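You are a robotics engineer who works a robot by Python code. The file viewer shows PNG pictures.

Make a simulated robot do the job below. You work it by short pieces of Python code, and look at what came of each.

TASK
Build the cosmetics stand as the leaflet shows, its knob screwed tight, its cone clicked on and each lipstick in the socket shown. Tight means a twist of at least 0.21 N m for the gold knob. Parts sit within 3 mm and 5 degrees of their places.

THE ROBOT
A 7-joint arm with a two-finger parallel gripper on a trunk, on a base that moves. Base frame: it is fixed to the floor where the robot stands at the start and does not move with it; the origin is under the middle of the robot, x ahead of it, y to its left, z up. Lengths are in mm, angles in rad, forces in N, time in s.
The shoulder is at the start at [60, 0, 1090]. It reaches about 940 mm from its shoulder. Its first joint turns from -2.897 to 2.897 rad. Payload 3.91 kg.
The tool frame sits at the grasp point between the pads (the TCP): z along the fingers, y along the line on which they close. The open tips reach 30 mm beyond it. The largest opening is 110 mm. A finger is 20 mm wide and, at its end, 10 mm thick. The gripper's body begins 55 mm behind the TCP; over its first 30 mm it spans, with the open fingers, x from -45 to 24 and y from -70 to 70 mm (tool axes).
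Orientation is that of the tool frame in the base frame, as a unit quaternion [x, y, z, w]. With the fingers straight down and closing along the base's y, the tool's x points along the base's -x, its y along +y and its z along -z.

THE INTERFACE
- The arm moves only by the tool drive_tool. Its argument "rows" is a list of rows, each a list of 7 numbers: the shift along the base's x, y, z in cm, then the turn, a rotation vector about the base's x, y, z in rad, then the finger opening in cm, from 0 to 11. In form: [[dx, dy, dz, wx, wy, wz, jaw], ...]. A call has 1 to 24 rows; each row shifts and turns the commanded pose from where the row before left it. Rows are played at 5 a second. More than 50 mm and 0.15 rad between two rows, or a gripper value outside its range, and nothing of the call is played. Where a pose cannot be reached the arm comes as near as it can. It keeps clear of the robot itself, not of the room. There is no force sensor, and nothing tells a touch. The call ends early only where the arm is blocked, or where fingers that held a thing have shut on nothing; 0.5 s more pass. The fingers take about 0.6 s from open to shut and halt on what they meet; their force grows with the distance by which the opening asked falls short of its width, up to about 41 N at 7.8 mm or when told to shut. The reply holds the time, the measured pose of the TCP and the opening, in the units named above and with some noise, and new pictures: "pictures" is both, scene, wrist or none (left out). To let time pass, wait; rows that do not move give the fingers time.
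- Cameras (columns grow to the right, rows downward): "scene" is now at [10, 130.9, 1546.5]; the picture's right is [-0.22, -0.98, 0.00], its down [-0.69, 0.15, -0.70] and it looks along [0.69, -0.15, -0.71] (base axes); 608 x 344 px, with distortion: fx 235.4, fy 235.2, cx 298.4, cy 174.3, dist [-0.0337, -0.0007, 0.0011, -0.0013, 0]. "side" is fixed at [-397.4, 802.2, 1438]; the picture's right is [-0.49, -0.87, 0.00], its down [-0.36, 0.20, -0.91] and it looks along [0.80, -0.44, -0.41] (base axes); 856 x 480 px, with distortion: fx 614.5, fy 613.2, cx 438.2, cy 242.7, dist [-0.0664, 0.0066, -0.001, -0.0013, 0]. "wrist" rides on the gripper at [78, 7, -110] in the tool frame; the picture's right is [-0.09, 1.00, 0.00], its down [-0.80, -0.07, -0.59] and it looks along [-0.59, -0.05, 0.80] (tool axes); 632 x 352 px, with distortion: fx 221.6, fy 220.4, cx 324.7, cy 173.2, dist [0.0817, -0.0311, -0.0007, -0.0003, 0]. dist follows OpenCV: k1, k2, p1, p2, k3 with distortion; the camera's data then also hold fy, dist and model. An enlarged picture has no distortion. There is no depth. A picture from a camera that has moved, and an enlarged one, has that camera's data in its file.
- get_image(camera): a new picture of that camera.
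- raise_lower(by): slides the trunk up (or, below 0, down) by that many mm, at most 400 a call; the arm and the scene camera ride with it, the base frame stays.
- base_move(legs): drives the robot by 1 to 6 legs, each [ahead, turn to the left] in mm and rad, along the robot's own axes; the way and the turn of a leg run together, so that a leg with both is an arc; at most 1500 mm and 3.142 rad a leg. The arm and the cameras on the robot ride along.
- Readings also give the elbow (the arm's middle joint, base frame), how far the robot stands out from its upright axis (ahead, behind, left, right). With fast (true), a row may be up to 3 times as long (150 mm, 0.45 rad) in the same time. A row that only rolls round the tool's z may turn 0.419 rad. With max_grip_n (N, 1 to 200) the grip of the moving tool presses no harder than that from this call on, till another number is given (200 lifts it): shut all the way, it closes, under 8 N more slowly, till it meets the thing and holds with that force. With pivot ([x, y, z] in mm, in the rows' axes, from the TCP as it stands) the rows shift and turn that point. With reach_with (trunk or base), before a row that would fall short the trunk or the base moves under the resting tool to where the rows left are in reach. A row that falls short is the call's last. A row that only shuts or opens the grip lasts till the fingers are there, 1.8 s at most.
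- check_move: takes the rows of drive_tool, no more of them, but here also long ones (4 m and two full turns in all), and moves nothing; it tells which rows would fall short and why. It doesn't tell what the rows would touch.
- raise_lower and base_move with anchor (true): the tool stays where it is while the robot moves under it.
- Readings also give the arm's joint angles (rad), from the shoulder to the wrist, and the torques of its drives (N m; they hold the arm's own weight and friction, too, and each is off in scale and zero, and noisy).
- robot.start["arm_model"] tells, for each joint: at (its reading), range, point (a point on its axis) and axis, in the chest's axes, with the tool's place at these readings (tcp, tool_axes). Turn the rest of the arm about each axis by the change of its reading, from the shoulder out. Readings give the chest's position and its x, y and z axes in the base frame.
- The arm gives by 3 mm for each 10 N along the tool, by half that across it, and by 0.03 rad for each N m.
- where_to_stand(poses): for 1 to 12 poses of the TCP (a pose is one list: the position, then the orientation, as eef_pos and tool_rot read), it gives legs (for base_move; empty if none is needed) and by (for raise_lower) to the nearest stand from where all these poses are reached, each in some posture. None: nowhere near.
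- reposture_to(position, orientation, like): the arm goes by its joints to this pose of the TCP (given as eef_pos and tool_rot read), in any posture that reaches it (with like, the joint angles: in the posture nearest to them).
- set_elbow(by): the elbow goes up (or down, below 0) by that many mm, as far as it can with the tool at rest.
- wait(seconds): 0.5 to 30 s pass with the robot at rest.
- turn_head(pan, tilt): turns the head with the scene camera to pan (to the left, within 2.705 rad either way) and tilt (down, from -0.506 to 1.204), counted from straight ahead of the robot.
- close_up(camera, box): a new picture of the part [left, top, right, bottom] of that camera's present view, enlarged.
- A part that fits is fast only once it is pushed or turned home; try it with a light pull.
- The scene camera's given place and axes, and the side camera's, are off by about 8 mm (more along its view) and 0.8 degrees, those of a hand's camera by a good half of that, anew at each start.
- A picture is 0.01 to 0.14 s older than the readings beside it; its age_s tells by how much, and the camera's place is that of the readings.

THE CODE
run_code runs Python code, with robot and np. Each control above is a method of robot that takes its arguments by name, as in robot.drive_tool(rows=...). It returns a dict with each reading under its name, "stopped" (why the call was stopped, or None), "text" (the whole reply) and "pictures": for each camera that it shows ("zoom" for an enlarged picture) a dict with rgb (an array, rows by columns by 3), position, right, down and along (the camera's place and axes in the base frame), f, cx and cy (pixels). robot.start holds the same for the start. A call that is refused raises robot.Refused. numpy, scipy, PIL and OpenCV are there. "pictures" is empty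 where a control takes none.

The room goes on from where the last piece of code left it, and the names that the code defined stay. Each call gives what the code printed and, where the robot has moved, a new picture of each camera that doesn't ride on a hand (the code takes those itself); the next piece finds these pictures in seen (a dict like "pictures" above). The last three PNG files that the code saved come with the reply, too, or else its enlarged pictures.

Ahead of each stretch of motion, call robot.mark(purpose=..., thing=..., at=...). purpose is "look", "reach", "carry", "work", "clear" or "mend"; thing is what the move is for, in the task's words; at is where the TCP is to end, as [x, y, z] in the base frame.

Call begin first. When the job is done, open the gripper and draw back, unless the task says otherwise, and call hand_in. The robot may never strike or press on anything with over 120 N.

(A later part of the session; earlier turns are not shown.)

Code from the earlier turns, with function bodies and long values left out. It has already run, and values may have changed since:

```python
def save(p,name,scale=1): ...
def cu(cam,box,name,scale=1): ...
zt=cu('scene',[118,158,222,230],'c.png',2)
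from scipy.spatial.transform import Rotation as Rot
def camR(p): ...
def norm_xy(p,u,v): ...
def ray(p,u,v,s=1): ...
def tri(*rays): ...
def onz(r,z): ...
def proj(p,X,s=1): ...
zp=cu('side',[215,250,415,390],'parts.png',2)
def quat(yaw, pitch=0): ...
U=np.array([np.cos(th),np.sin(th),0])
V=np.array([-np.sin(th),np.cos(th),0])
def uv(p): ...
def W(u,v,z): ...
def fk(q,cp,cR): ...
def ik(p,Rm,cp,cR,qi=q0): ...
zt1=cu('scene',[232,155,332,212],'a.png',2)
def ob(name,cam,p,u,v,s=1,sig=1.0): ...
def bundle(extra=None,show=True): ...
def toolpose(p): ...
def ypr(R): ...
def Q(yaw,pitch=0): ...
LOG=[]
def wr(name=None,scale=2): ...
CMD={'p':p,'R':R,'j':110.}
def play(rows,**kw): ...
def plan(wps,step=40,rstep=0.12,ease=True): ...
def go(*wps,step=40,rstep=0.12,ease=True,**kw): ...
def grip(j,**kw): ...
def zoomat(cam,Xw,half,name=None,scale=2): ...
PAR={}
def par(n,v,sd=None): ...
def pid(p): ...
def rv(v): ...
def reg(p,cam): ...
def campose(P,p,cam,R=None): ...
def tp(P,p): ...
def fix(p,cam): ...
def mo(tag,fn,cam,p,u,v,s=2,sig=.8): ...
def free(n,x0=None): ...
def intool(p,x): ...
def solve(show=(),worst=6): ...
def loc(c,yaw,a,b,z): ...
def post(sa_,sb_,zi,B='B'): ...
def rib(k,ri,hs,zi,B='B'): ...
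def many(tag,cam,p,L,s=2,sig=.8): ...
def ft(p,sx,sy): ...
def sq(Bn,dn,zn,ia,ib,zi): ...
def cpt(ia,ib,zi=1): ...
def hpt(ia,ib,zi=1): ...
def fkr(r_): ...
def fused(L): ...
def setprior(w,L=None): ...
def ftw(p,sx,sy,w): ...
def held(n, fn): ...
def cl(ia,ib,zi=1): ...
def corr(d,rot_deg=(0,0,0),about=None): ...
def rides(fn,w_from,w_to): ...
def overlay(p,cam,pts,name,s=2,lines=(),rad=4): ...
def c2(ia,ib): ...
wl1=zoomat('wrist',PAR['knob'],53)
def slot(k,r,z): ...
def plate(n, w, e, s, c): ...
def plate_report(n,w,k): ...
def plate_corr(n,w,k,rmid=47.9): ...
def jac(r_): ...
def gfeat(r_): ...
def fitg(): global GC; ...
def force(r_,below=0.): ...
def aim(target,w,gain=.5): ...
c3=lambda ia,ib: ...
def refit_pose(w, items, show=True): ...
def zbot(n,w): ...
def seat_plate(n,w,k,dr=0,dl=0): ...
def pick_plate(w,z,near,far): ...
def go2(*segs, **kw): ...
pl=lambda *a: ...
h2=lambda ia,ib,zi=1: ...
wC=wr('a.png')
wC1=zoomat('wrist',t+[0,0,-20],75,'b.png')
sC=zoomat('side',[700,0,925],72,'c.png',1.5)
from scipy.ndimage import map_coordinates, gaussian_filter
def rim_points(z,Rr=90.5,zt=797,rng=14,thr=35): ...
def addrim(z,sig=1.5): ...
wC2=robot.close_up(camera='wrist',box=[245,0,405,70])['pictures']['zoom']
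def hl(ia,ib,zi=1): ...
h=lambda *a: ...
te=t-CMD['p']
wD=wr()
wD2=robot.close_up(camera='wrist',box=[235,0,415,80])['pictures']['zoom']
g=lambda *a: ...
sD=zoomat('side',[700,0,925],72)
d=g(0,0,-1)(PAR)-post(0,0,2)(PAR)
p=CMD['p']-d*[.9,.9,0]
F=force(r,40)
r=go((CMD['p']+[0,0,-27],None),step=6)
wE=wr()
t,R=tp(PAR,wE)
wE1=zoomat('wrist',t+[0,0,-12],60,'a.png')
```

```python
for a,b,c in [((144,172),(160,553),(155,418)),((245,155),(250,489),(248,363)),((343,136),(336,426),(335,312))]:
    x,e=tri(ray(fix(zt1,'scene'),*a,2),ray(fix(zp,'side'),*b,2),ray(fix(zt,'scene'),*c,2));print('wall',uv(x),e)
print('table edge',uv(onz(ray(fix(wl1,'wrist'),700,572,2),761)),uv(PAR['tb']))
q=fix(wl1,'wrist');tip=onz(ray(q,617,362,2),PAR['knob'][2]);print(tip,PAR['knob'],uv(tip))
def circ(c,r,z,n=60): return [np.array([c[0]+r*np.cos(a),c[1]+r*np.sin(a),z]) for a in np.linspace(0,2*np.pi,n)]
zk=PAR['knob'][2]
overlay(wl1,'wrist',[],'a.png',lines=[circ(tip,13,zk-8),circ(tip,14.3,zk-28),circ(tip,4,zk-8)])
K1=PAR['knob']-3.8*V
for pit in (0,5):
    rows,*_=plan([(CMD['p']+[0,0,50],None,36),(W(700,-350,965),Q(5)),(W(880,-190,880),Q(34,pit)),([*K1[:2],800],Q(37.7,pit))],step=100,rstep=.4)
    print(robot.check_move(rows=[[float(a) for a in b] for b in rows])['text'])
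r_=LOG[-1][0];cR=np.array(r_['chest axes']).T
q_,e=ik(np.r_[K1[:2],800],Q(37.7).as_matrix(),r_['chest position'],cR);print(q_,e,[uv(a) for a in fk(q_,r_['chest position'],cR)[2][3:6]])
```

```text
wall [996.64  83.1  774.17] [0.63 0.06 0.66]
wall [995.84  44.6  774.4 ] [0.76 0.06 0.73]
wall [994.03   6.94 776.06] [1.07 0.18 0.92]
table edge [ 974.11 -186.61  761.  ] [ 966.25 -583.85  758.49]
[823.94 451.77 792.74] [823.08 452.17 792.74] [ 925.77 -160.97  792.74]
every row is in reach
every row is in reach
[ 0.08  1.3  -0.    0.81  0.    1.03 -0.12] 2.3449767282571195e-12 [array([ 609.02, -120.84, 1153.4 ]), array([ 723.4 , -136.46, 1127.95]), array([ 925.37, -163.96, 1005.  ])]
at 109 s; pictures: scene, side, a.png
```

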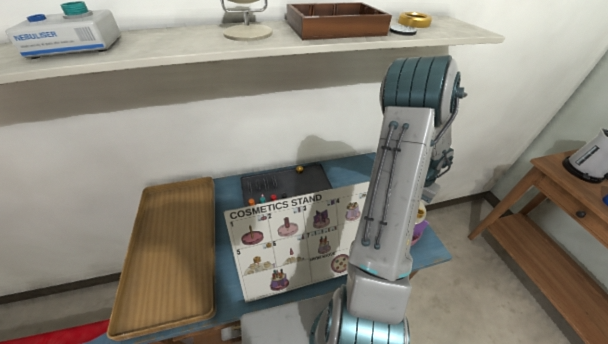

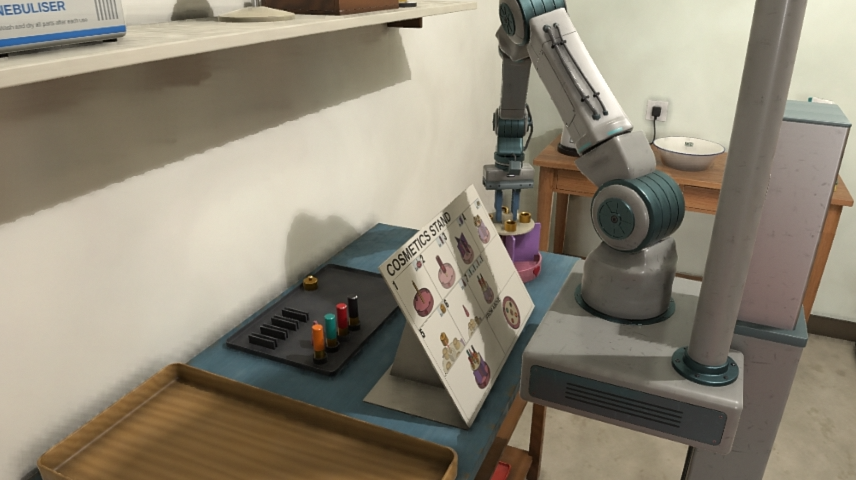

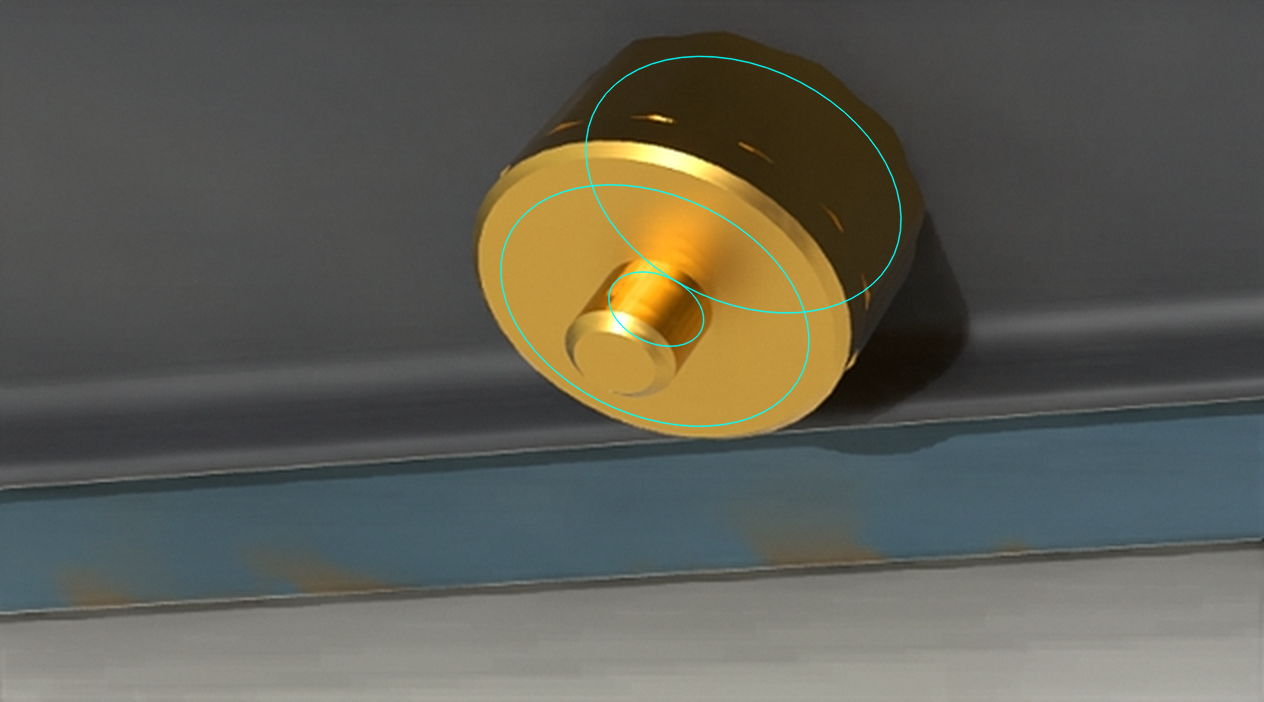

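```python
robot.mark(purpose='clear',thing='top disc',at=[700,0.5,960])
r=grip(34)
p=CMD['p'].copy()
r=go((p+[0,0,46],None),step=25)
wF=wr();setprior(wF);wF1=zoomat('wrist',[700,0,900],110)
robot.mark(purpose='reach',thing='gold knob',at=[float(K1[0]),float(K1[1]),799])
r=go((W(600,-415,978),Q(-14),38),(W(730,-330,965),Q(12),42),(W(875,-205,885),Q(35),44),([*K1[:2],833],Q(37.6),44))
wG=wr('a.png');setprior(wG)
wG1=zoomat('wrist',K1-[0,0,10],53);overlay(wG1,'wrist',[K1],'b.png',lines=[circ(K1,15.3,zk-9),circ(K1,16.4,zk-27.4)])
print(r['stands out'])
z_=zoomat('scene',slot(0,0,860),51,'c.png',2);scD=z_
```

```text
t 110.1 stop None | tcp [700.52   0.94 915.42] ypr [-21.96   0.23  -0.03] | err [ 0.46 -0.22 -1.28] [-0.03  0.06  0.1 ] | eef-cam [ 0.08 -1.84 -1.12] w 33.9
   q [ 0.44  0.66 -0.49  1.92  0.47  0.68 -0.21] tau [  0.54 -15.82  -1.27  -5.03   0.08   0.01  -0.12] elbow [ 458.13 -206.55 1371.9 ] chest z 1089.1
t 110.9 stop None | tcp [698.91   0.26 960.68] ypr [-21.98   0.14   0.06] | err [-1.15 -0.91 -2.02] [0.09 0.12 0.09] | eef-cam [ 0.49  0.24 -0.38] w 33.9
   q [ 0.4   0.57 -0.54  1.91  0.41  0.77 -0.16] tau [ -0.35 -15.77  -1.58  -6.41  -0.02   0.07  -0.08] elbow [ 439.16 -190.89 1391.6 ] chest z 1089.1
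t 114.4 stop None | tcp [825.15 449.68 831.72] ypr [37.49 -0.12  0.15] | err [-0.3   0.48 -1.28] [ 0.05  0.18 -0.11] | eef-cam [ 0.55 -0.58 -0.82] w 42.3
   q [ 0.    1.26 -0.22  0.84  0.24  1.07 -0.22] tau [ -0.48 -24.94  -0.29  -7.2    0.06  -0.05  -0.09] elbow [ 608.99  -95.63 1173.1 ] chest z 1090.6
[802.0, 255.0, 258.0, 258.0]
at 114 s; pictures: scene, side, a.png, b.png, c.png
```

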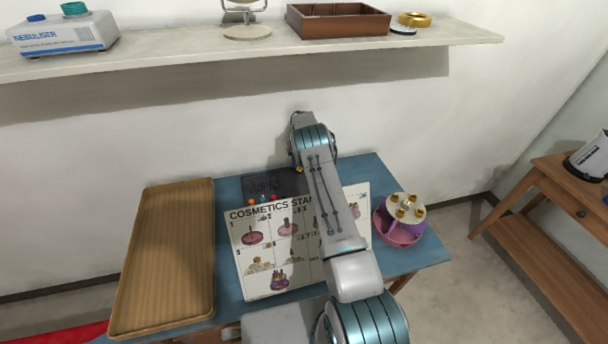

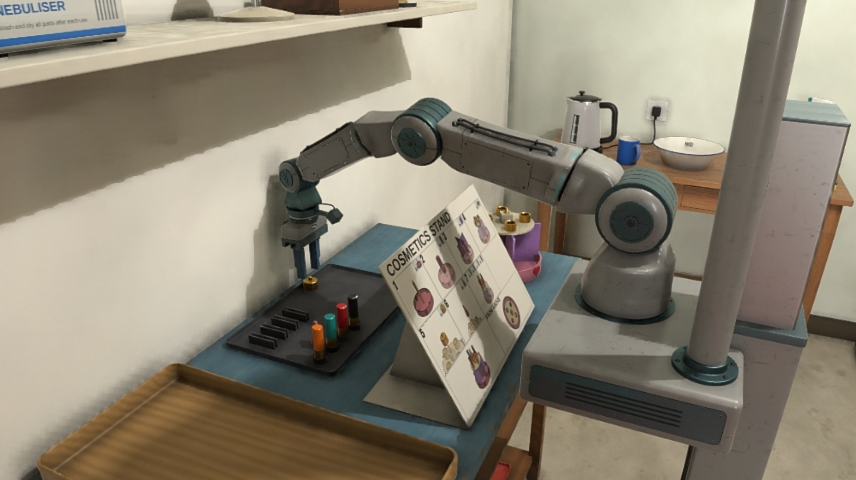

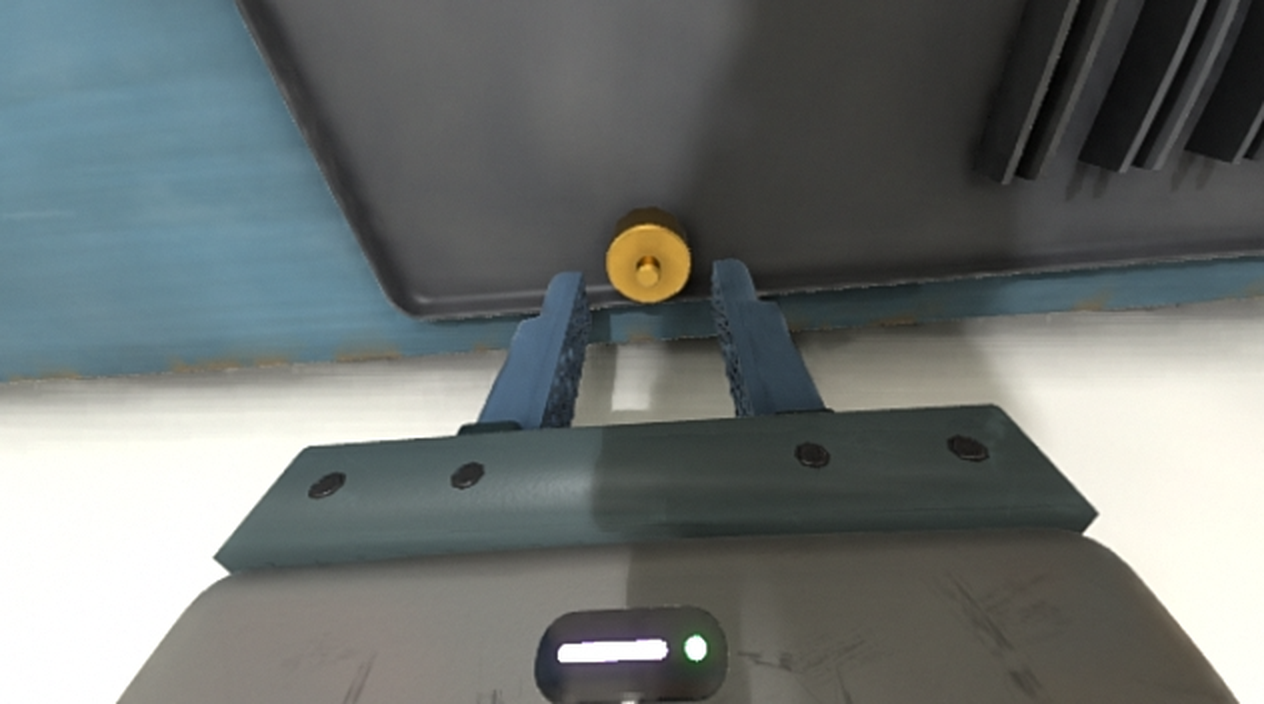

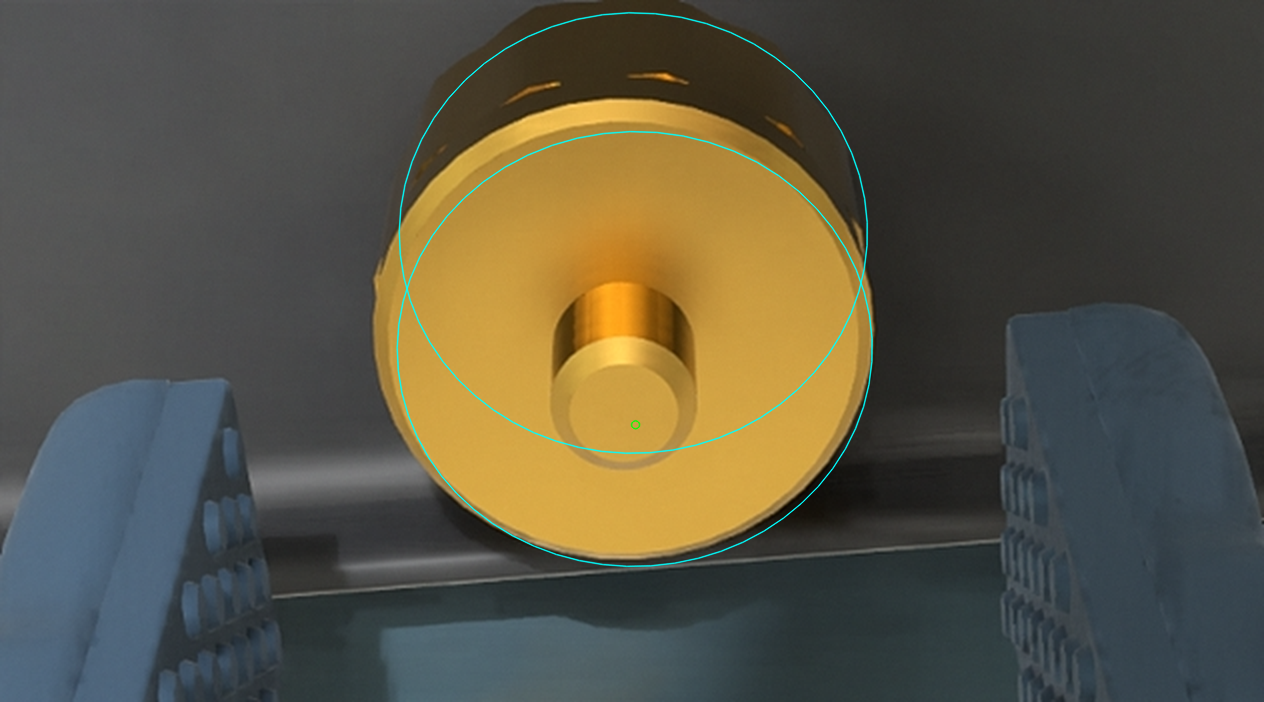

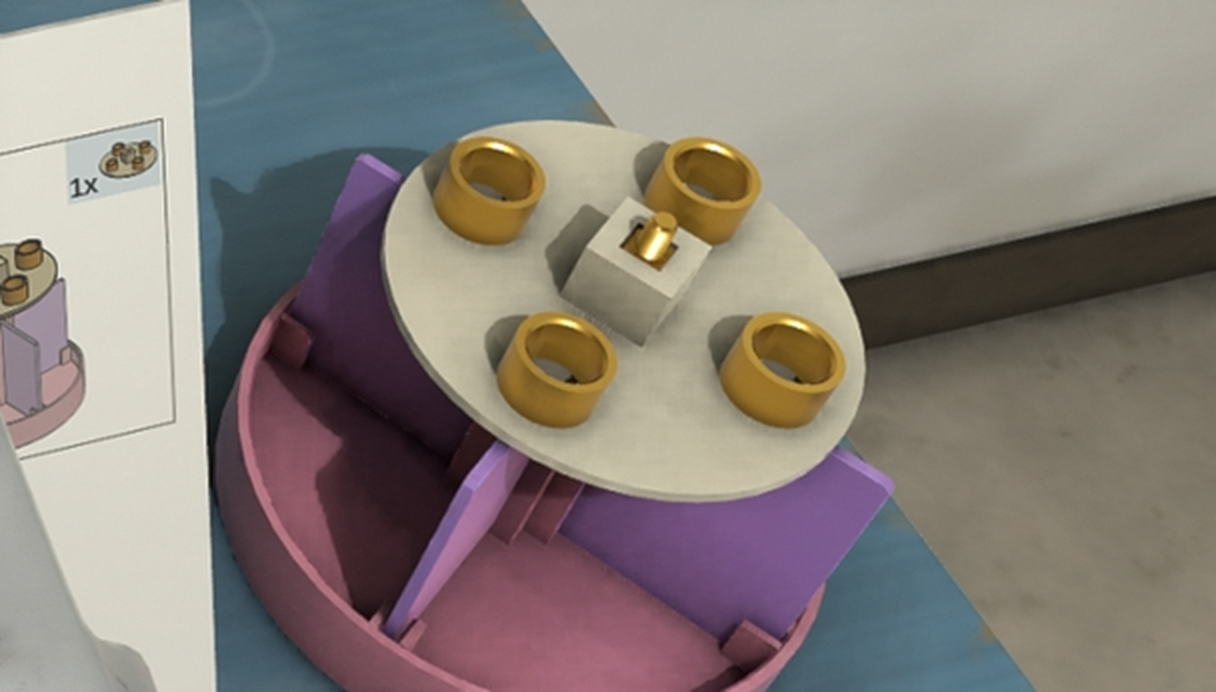

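```python
c=onz(ray(fix(wG1,'wrist'),624,413,2),zk);t,R=tp(PAR,wG);print(c,t,R.T@(c-t))
r=go((aim(np.r_[c[:2],799],wG,.6),Q(37.6,.1),42.3),step=14)
wH=wr();setprior(wH);t,R=tp(PAR,wH);print(force(r,30),t,R.T@(c-t))
wH1=zoomat('wrist',t-[0,0,14],60);overlay(wH1,'wrist',[c,t+R@[0,0,t[2]-zk]],'a.png',lines=[circ(c,15.2,zk-9)])
sH=zoomat('side',c,72);overlay(sH,'side',[c]+[t+R@[sx*9.7,22+10,29.5] for sx in (1,-1)],'c.png',1.5,lines=[circ(c,16.4,765.4)]);
```

```text
[825.16 448.21 792.74] [825.73 448.84 831.18] [ 0.72 -0.25 38.44]
t 115.5 stop None | tcp [826.54 449.   797.94] ypr [37.38 -0.03  0.17] | err [ 1.55  0.57 -2.15] [ 0.06  0.2  -0.22] | eef-cam [-1.34  0.   -0.54] w 42.3
   q [ 0.    1.31 -0.21  0.82  0.25  1.03 -0.22] tau [ -0.29 -24.35  -0.44  -6.66   0.04  -0.07  -0.08] elbow [ 615.37  -98.54 1149.6 ] chest z 1090.6
[-0.12 -0.18  0.72] [825.63 448.91 797.61] [ 0.79 -0.29  4.87]
at 115 s; pictures: scene, side, a.png, c.png
```

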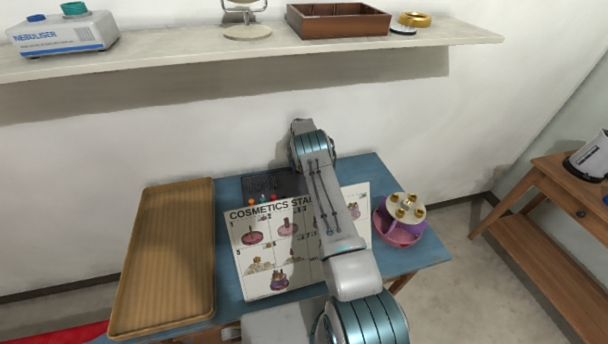

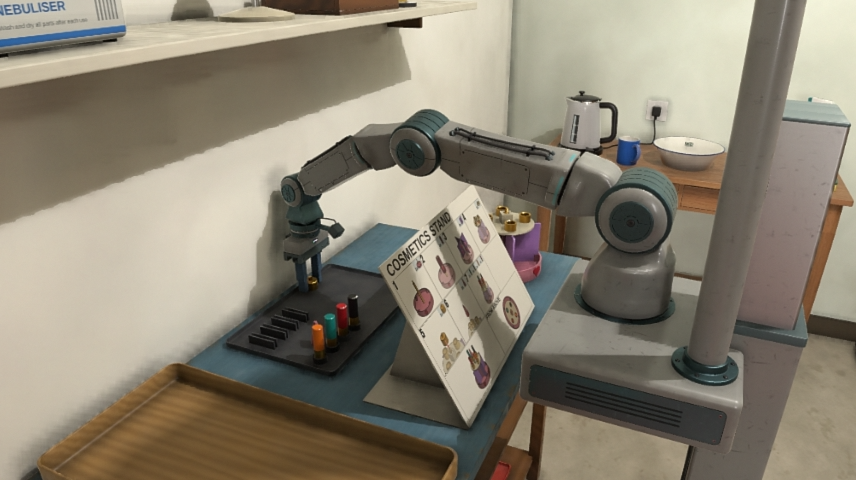

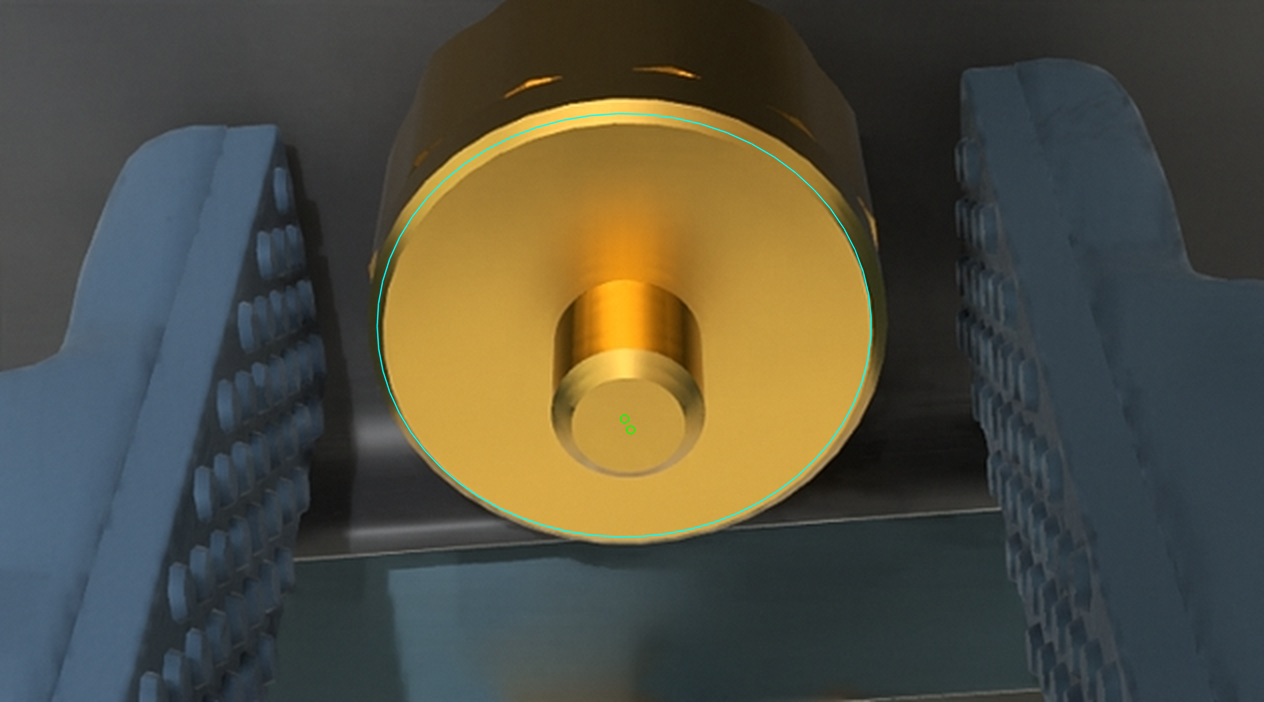

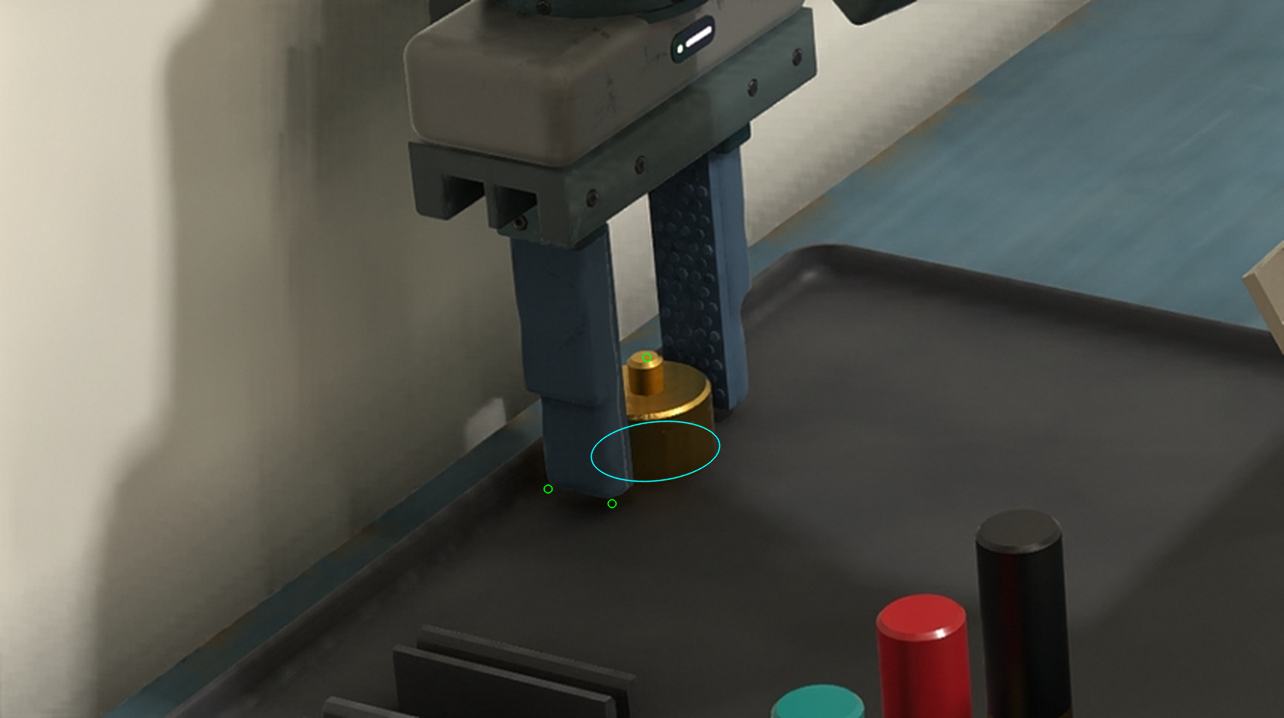

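```python
r=grip(0,max_grip_n=15);assert 29<r['gripper_width']<35
robot.mark(purpose='carry',thing='gold knob',at=[700.1,0.5,950])
p=CMD['p'].copy()
r=go((p+[0,0,20]-2*U,None),(W(885,-190,870),Q(42)),(W(790,-280,945),Q(75)),(W(650,-395,978),Q(120)),(slot(0,0,962),Q(145)),rstep=.13)
wI=wr('a.png');setprior(wI);t,R=tp(PAR,wI)
wI1=zoomat('wrist',t-[0,0,35],80,'b.png')
sI=zoomat('side',[700,0,915],72,'c.png',1.5)
print(r['text'])
```

```text
t 116.9 stop None | tcp [825.67 448.78 799.29] ypr [37.4   0.01  0.18] | err [ 0.68  0.36 -0.8 ] [ 0.09  0.18 -0.2 ] | eef-cam [ 0.13 -0.28 -0.59] w 31.0
   q [ 0.    1.31 -0.21  0.82  0.24  1.03 -0.22] tau [  0.17 -23.88  -0.66  -6.67  -0.02   0.    -0.05] elbow [ 612.9  -100.03 1154.4 ] chest z 1090.6
t 121.0 stop None | tcp [697.83  -0.89 962.07] ypr [144.99  -0.18  -0.09] | err [-2.31 -1.36  0.07] [-0.03 -0.2  -0.01] | eef-cam [-0.23 -0.61 -1.07] w 31.0
   q [ 0.93  0.51  0.14  1.92 -0.1   0.72 -2.64] tau [ -0.49 -16.12   0.86  -6.17   0.     0.06  -0.06] elbow [ 365.55 -252.79 1405.2 ] chest z 1090.2
time: 121.0
eef_pos: [697.6, -1.5, 961.0]
tool_rot: [0.954, -0.301, 0.003, 0.001]
gripper_width: 31.0
joint angles: [0.932, 0.511, 0.141, 1.915, -0.105, 0.717, -2.639]
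joint torques: [-0.49, -16.12, 0.86, -6.17, 0.0, 0.06, -0.06]
elbow: [443.4, 30.5, 1405.2]
joints allow a turn about the tool's z of: [6.283, -1.222]
trunk travel left (down, up): [-535.0, 75.0]
robot x, y, heading: [180.3, 54.5, 0.627]
stands out: [446.0, 255.0, 258.0, 450.0]
chest position: [181.0, 57.7, 1090.2]
chest axes: [[0.8122, 0.5834, -0.0002], [-0.5834, 0.8122, 0.0002], [0.0002, 0.0, 1.0]]
head pan, tilt: [-0.218, 0.791]
at 121 s; pictures: scene, side, a.png, b.png, c.png
```

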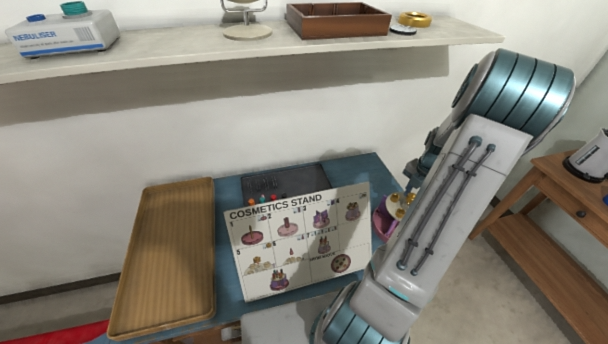

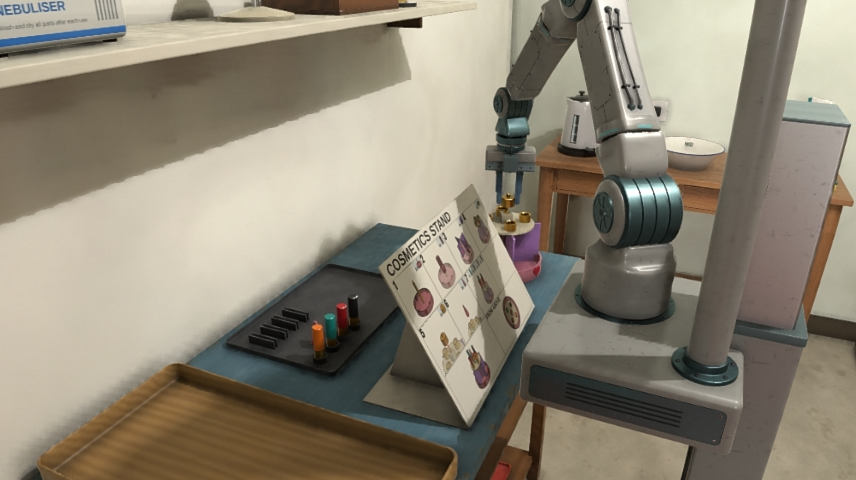

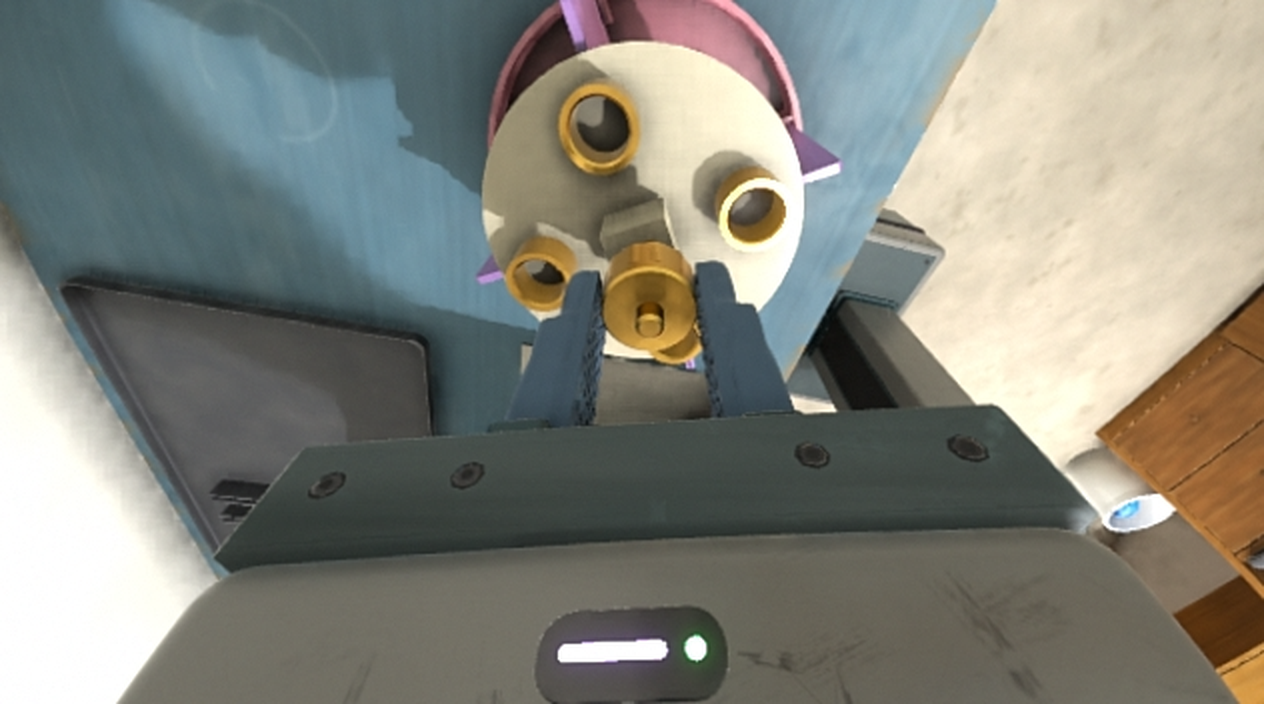

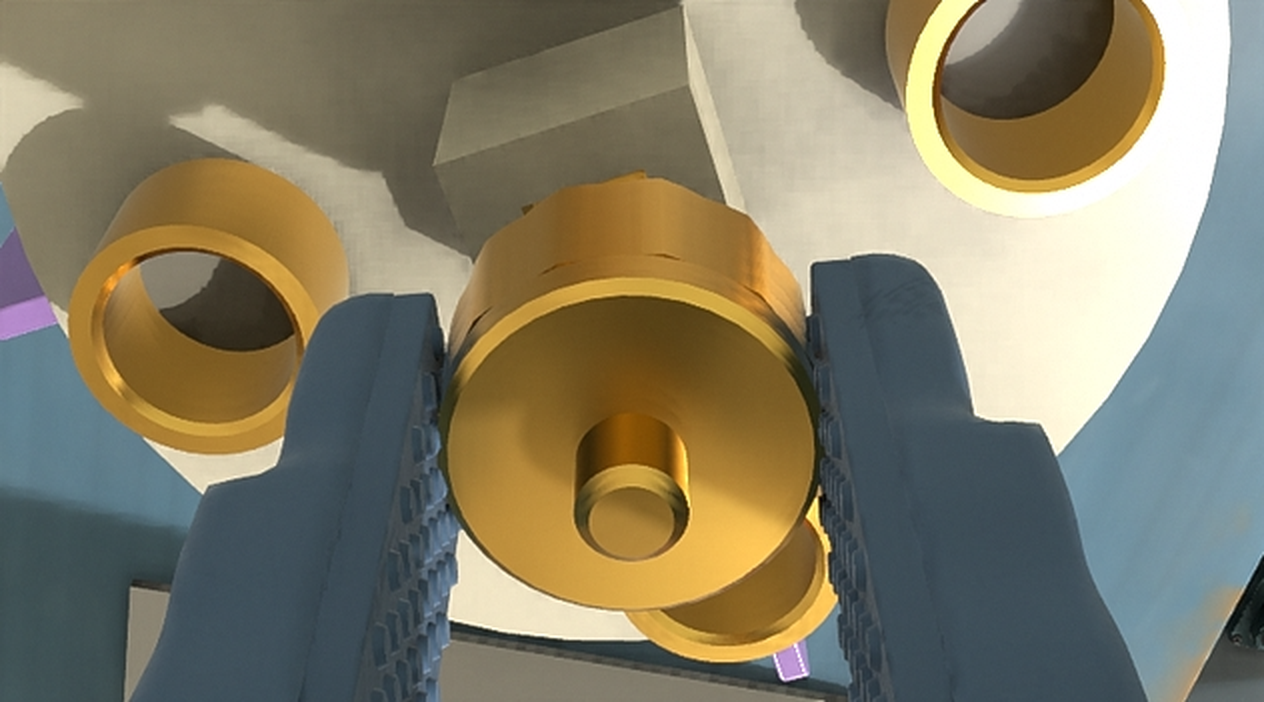

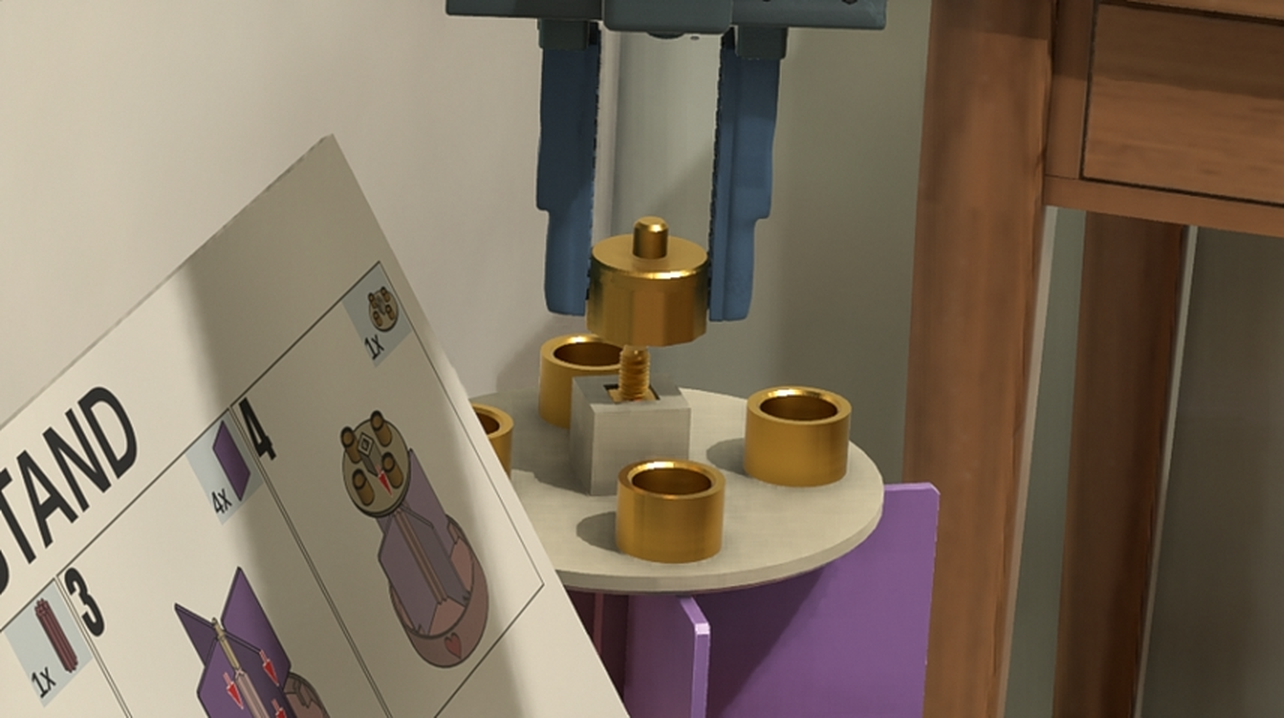

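```python
par('D',[700.1,.5,906.3,-22,0,0],[.4,.4,1,1,.1,.1]);D=lambda *a:held('D',hl(*a))
many('wE1_','wrist',wE1,[(post(0,0,3),626,488),(D(-2,-2),389,199),(D(-2,2),837,160),(D(2,2),853,526),(D(2,-2),448,554),(D(-1,-1),514,287),(D(-1,1),729,271),(D(1,1),743,447),(D(1,-1),540,462)],sig=1.5)
many('scD','scene',scD,[(D(0,3,2),497,169),(D(3,0,2),711,171),(D(-3,0,2),565,351),(D(0,-3,2),792,351),(post(0,0,3),664,219)])
par('hK',[0,0,5.5],[.5,.3,.8]);kt=lambda w,dz=0:intool(w,lambda P:P['hK']+[0,0,dz])
many('sI_','side',sI,[(D(0,-3,2),798,403),(D(-3,0,2),671,479),(D(-2,2),592,411),(D(-2,-2),690,407),(kt(wI),652,221)],1.5)
many('wI1_','wrist',wI1,[(D(2,-2),689,84),(D(2,2),433,166),(D(2,-2,0),684,5),(D(2,2,0),452,82),(D(1,-1),645,171),(D(1,1),522,209),(kt(wI),631,522)])
wI2=robot.close_up(camera='wrist',box=[235,0,415,80])['pictures']['zoom'];addrim(wI2,1.)
solve(('cal_w','B','D','hK'),4);t,R=tp(PAR,wI);d=kt(wI,27.4)(PAR)-post(0,0,3)(PAR);print('knob bottom - tip',d,'track',t-CMD['p'],ypr(Rot.from_matrix(R)))
```

```text
18 cal_wrist [-0.79  0.65  2.9   0.45  0.14 -0.05] sd [0.12 0.29 0.43 0.04 0.04 0.05]
B [700.1    0.39 -22.03] sd [0.18 0.15 0.07]
Bz [776.86 794.27 905.28 919.38] sd [0.63 0.58 0.46 0.46]
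Bd [ 5.92 74.64 86.53  6.32  2.52] sd [0.02 0.12 0.14 0.03 0.1 ]
D [700.51   0.66 906.57 -21.88  -0.    -0.04] sd [0.2  0.17 0.47 0.17 0.09 0.1 ]
hK [-0.03  0.04  5.78] sd [0.27 0.13 0.5 ]
rms 0.9348737235307375 [('sy_2', 'side', 5.2), ('wfR_0', 'wrist', 3.2), ('wfR_2', 'wrist', 2.7), ('wc2_6', 'wrist', 2.5)]
knob bottom - tip [-2.22 -1.2   8.21] track [-2.35 -1.22 -1.22] [145.01  -0.25  -0.09]
at 121 s; pictures: 433_zoom.png
```

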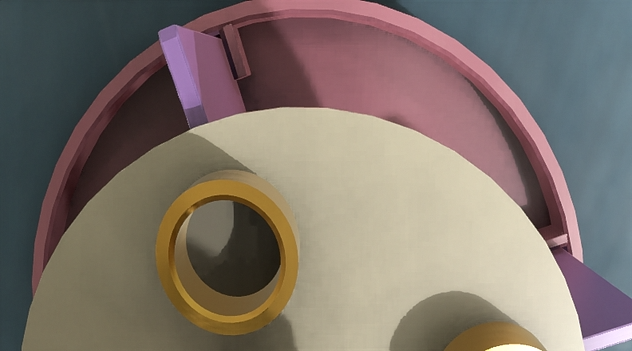

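```python
p=CMD['p']-d*[.35,.35,0]
r=go((p+[0,0,-6.3],None),step=2.2,ease=False)
wJ=wr();setprior(wJ);t,R=tp(PAR,wJ)
wJ2=robot.close_up(camera='wrist',box=[235,0,415,80])['pictures']['zoom'];addrim(wJ2,1.);solve((),1)
wJ1=zoomat('wrist',t-[0,0,45],80);overlay(wJ1,'wrist',[D(*a)(PAR) for a in [(2,-2),(2,2),(2,-2,0),(2,2,0)]],'b.png')
sJ=zoomat('side',[700,0,915],72);overlay(sJ,'side',[kt(wJ)(PAR)],'c.png',1.5)
print(kt(wJ,27.4)(PAR)-post(0,0,3)(PAR))
```

```text
t 122.0 stop None | tcp [701.24   1.92 954.76] ypr [144.8   -0.18  -0.04] | err [ 0.33  1.03 -0.94] [-0.07 -0.17 -0.2 ] | eef-cam [-1.44 -1.22 -0.16] w 31.0
   q [ 0.93  0.53  0.14  1.91 -0.11  0.71 -2.63] tau [  0.12 -15.88   0.52  -6.07  -0.01  -0.16  -0.06] elbow [ 367.3  -249.96 1399.7 ] chest z 1090.2
20 rms 0.9350596334131064 [('sy_2', 'side', 5.2)]
[-0.1  -0.17  1.85]
at 122 s; pictures: scene, side, b.png, c.png
```

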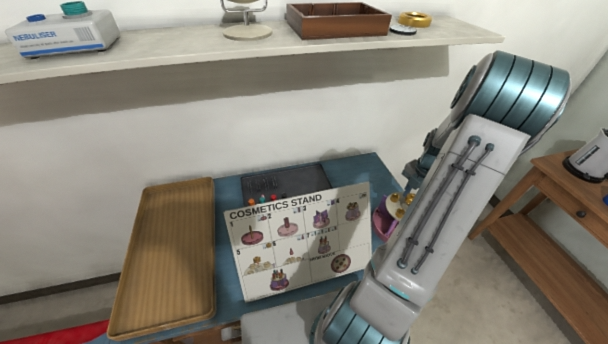

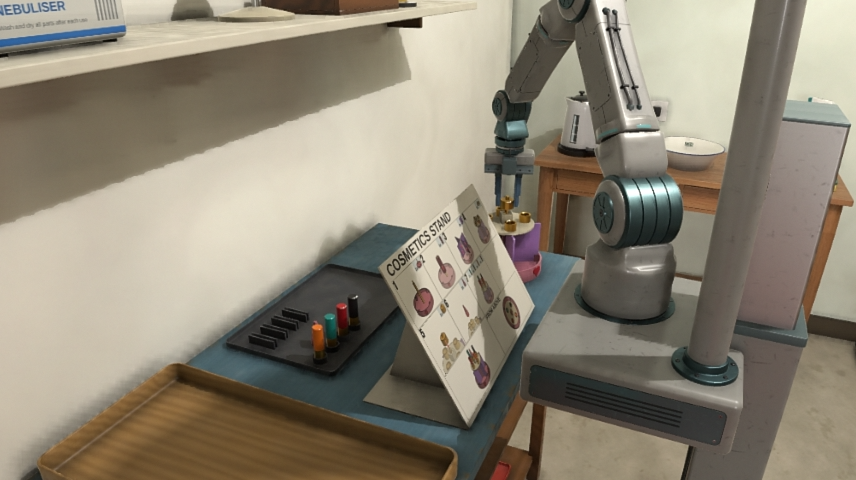

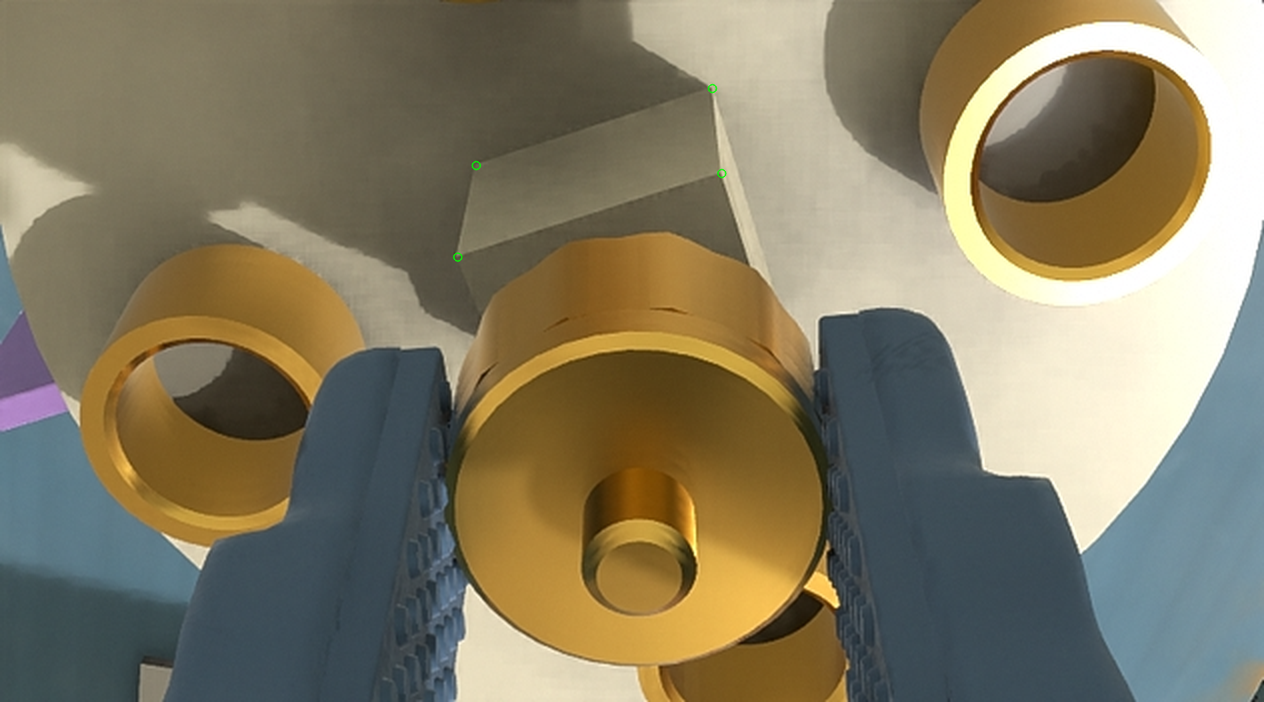

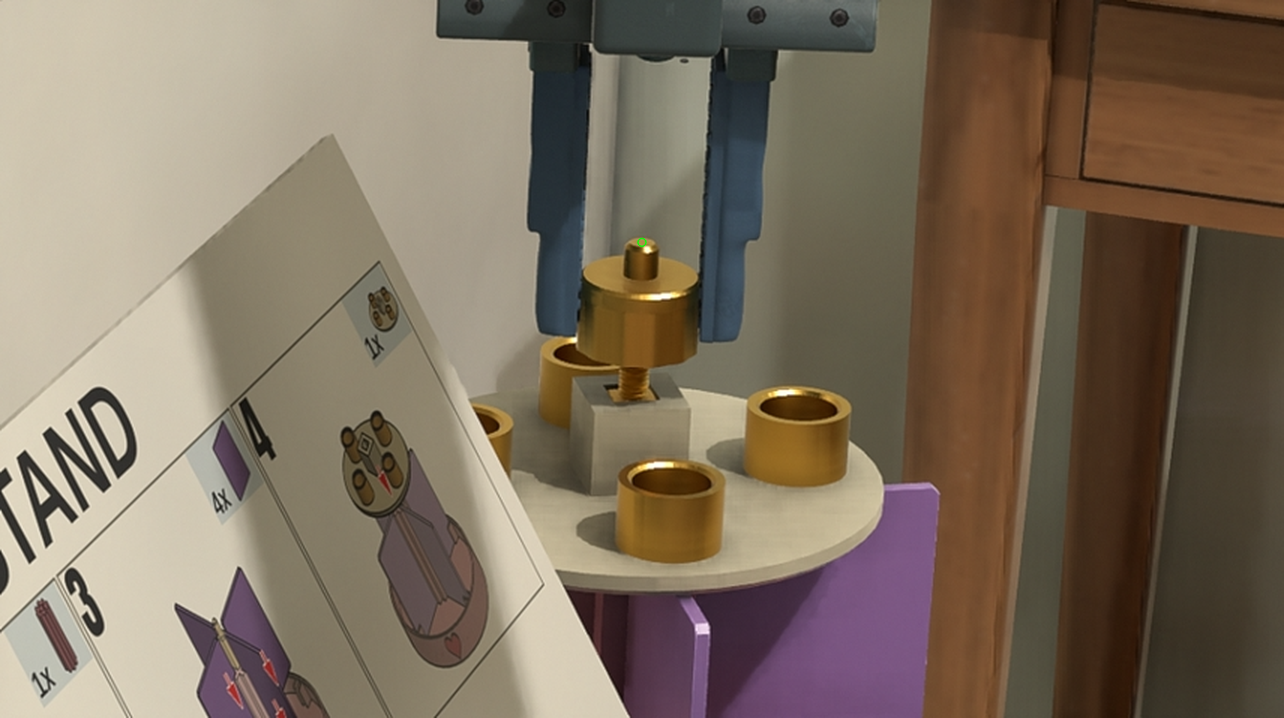

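```python
SBOX=[436,170,579,250]
def knob_z(name=None):
    z=robot.close_up(camera='side',box=SBOX)['pictures']['zoom'];q=fix(z,'side');im=z['rgb'].astype(float);ch=(im[...,0]-im[...,2])/(im.sum(2)+30)
    zs=np.arange(965,925,-.1);P_=proj(q,np.array([slot(0,0,a) for a in zs]));v=np.mean([map_coordinates(ch,(P_+[dx,0]).T[::-1],order=1) for dx in(-2,0,2)],0)
    if name: save(z,name,1.5)
    i=np.argmax(v>.2);return round(float(zs[i]-1.4),2)
print('tip now',knob_z(),kt(wJ)(PAR))
robot.mark(purpose='work',thing='gold knob',at=[700.1,0.4,940])
for dz in (5,2.5,2.5,2.5,2):
    r=go((CMD['p']+[0,0,-dz],None),step=2.5,ease=False);F=force(r,30);print('F',F,'tip',knob_z())
    if F[2]>2.5: break
knob_z('c.png')
```

```text
tip now 947.8 [699.96   0.3  948.62]
t 122.7 stop None | tcp [702.48   1.46 949.92] ypr [144.86  -0.14  -0.08] | err [ 1.57  0.57 -0.78] [-0.01 -0.17 -0.14] | eef-cam [-2.08 -1.06 -1.02] w 31.0
   q [ 0.93  0.54  0.14  1.91 -0.11  0.69 -2.63] tau [  0.61 -16.15   0.78  -5.65  -0.03  -0.14  -0.12] elbow [ 369.18 -256.58 1397.8 ] chest z 1090.2
F [-0.34  0.8   0.9 ] tip 942.5
t 123.4 stop None | tcp [700.05   1.56 947.09] ypr [144.81  -0.16   0.01] | err [-0.87  0.67 -1.11] [-0.1  -0.12 -0.19] | eef-cam [ 0.95 -2.26  0.21] w 31.0
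   q [ 0.93  0.54  0.14  1.91 -0.11  0.69 -2.62] tau [  1.   -15.81   1.1   -6.75   0.    -0.4   -0.04] elbow [ 368.57 -258.79 1398.1 ] chest z 1090.2
F [-1.78  0.85  0.87] tip 940.4
t 124.0 stop None | tcp [699.84   1.45 944.53] ypr [144.87  -0.13  -0.07] | err [-1.07  0.56 -1.17] [-0.02 -0.15 -0.13] | eef-cam [-0.34 -1.35 -1.33] w 31.0
   q [ 0.93  0.55  0.14  1.91 -0.11  0.69 -2.63] tau [  2.   -15.35   0.4   -6.12  -0.17  -0.58  -0.14] elbow [ 367.14 -258.66 1396.  ] chest z 1090.2
F [-2.14  2.22  3.2 ] tip 938.1
at 124 s; pictures: scene, side, c.png
```

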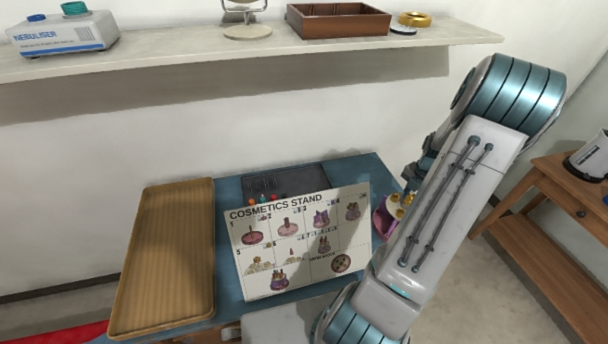

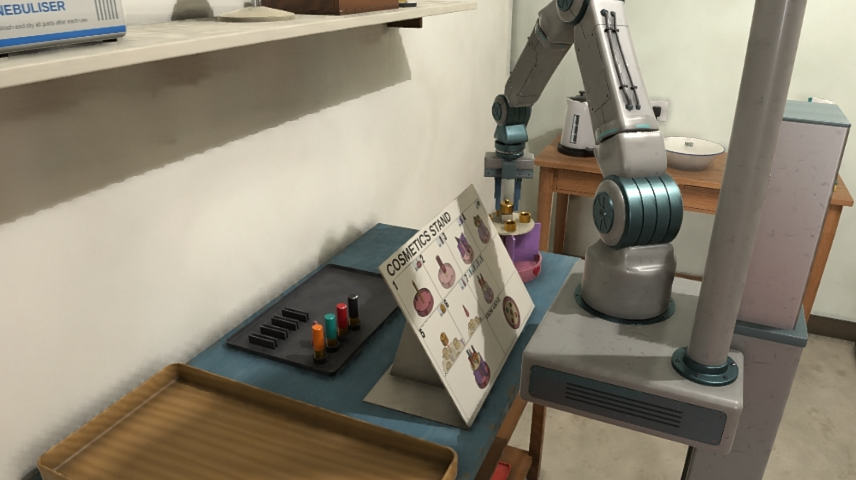

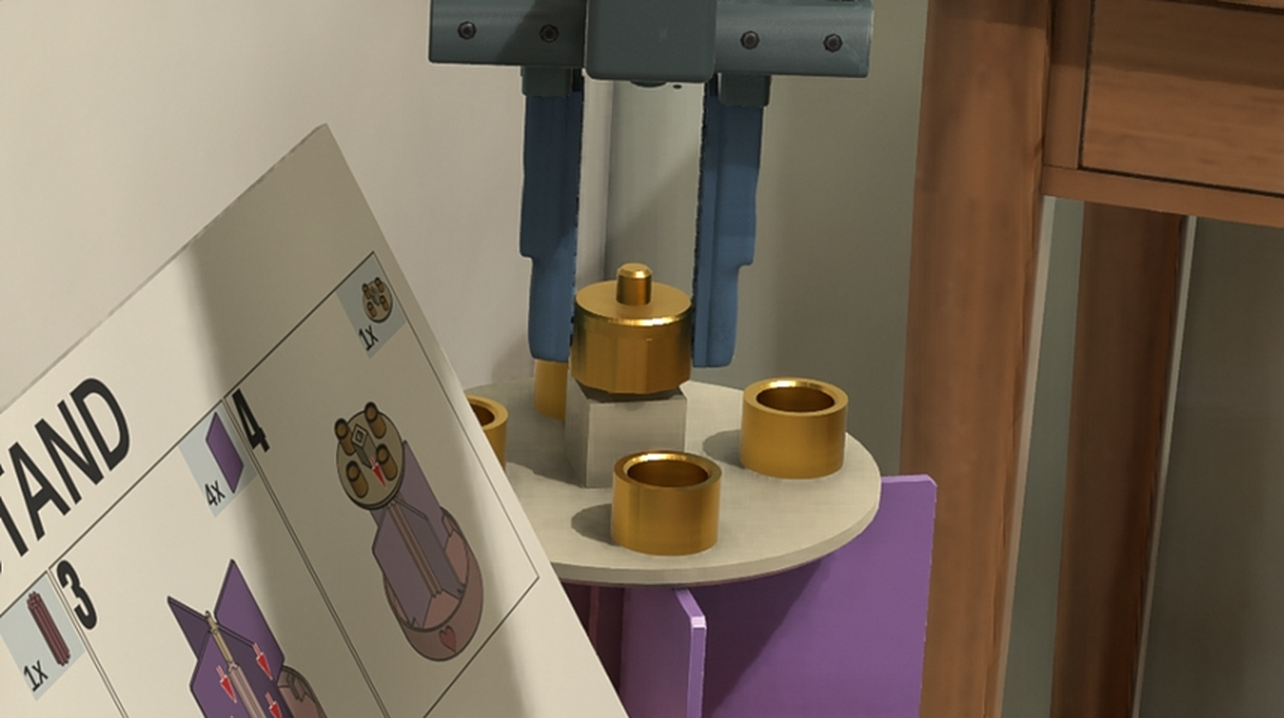

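```python
r=go((CMD['p']+[-.5,.4,-1.3],None),step=2.5,ease=False);F=force(r,30);print('F',F,'tip',knob_z())
```

```text
t 124.4 stop None | tcp [699.74   1.49 944.55] ypr [144.87  -0.19  -0.08] | err [-0.68  0.2   0.15] [-0.05 -0.2  -0.13] | eef-cam [-0.24 -1.39 -1.35] w 31.0
   q [ 0.93  0.55  0.14  1.91 -0.11  0.69 -2.63] tau [  0.35 -14.74   0.59  -4.91  -0.1   -0.37  -0.02] elbow [ 373.92 -259.47 1393.7 ] chest z 1090.2
F [-1.19  1.16  4.81] tip 938.1
at 124 s; pictures: scene, side, 457_zoom.png
```

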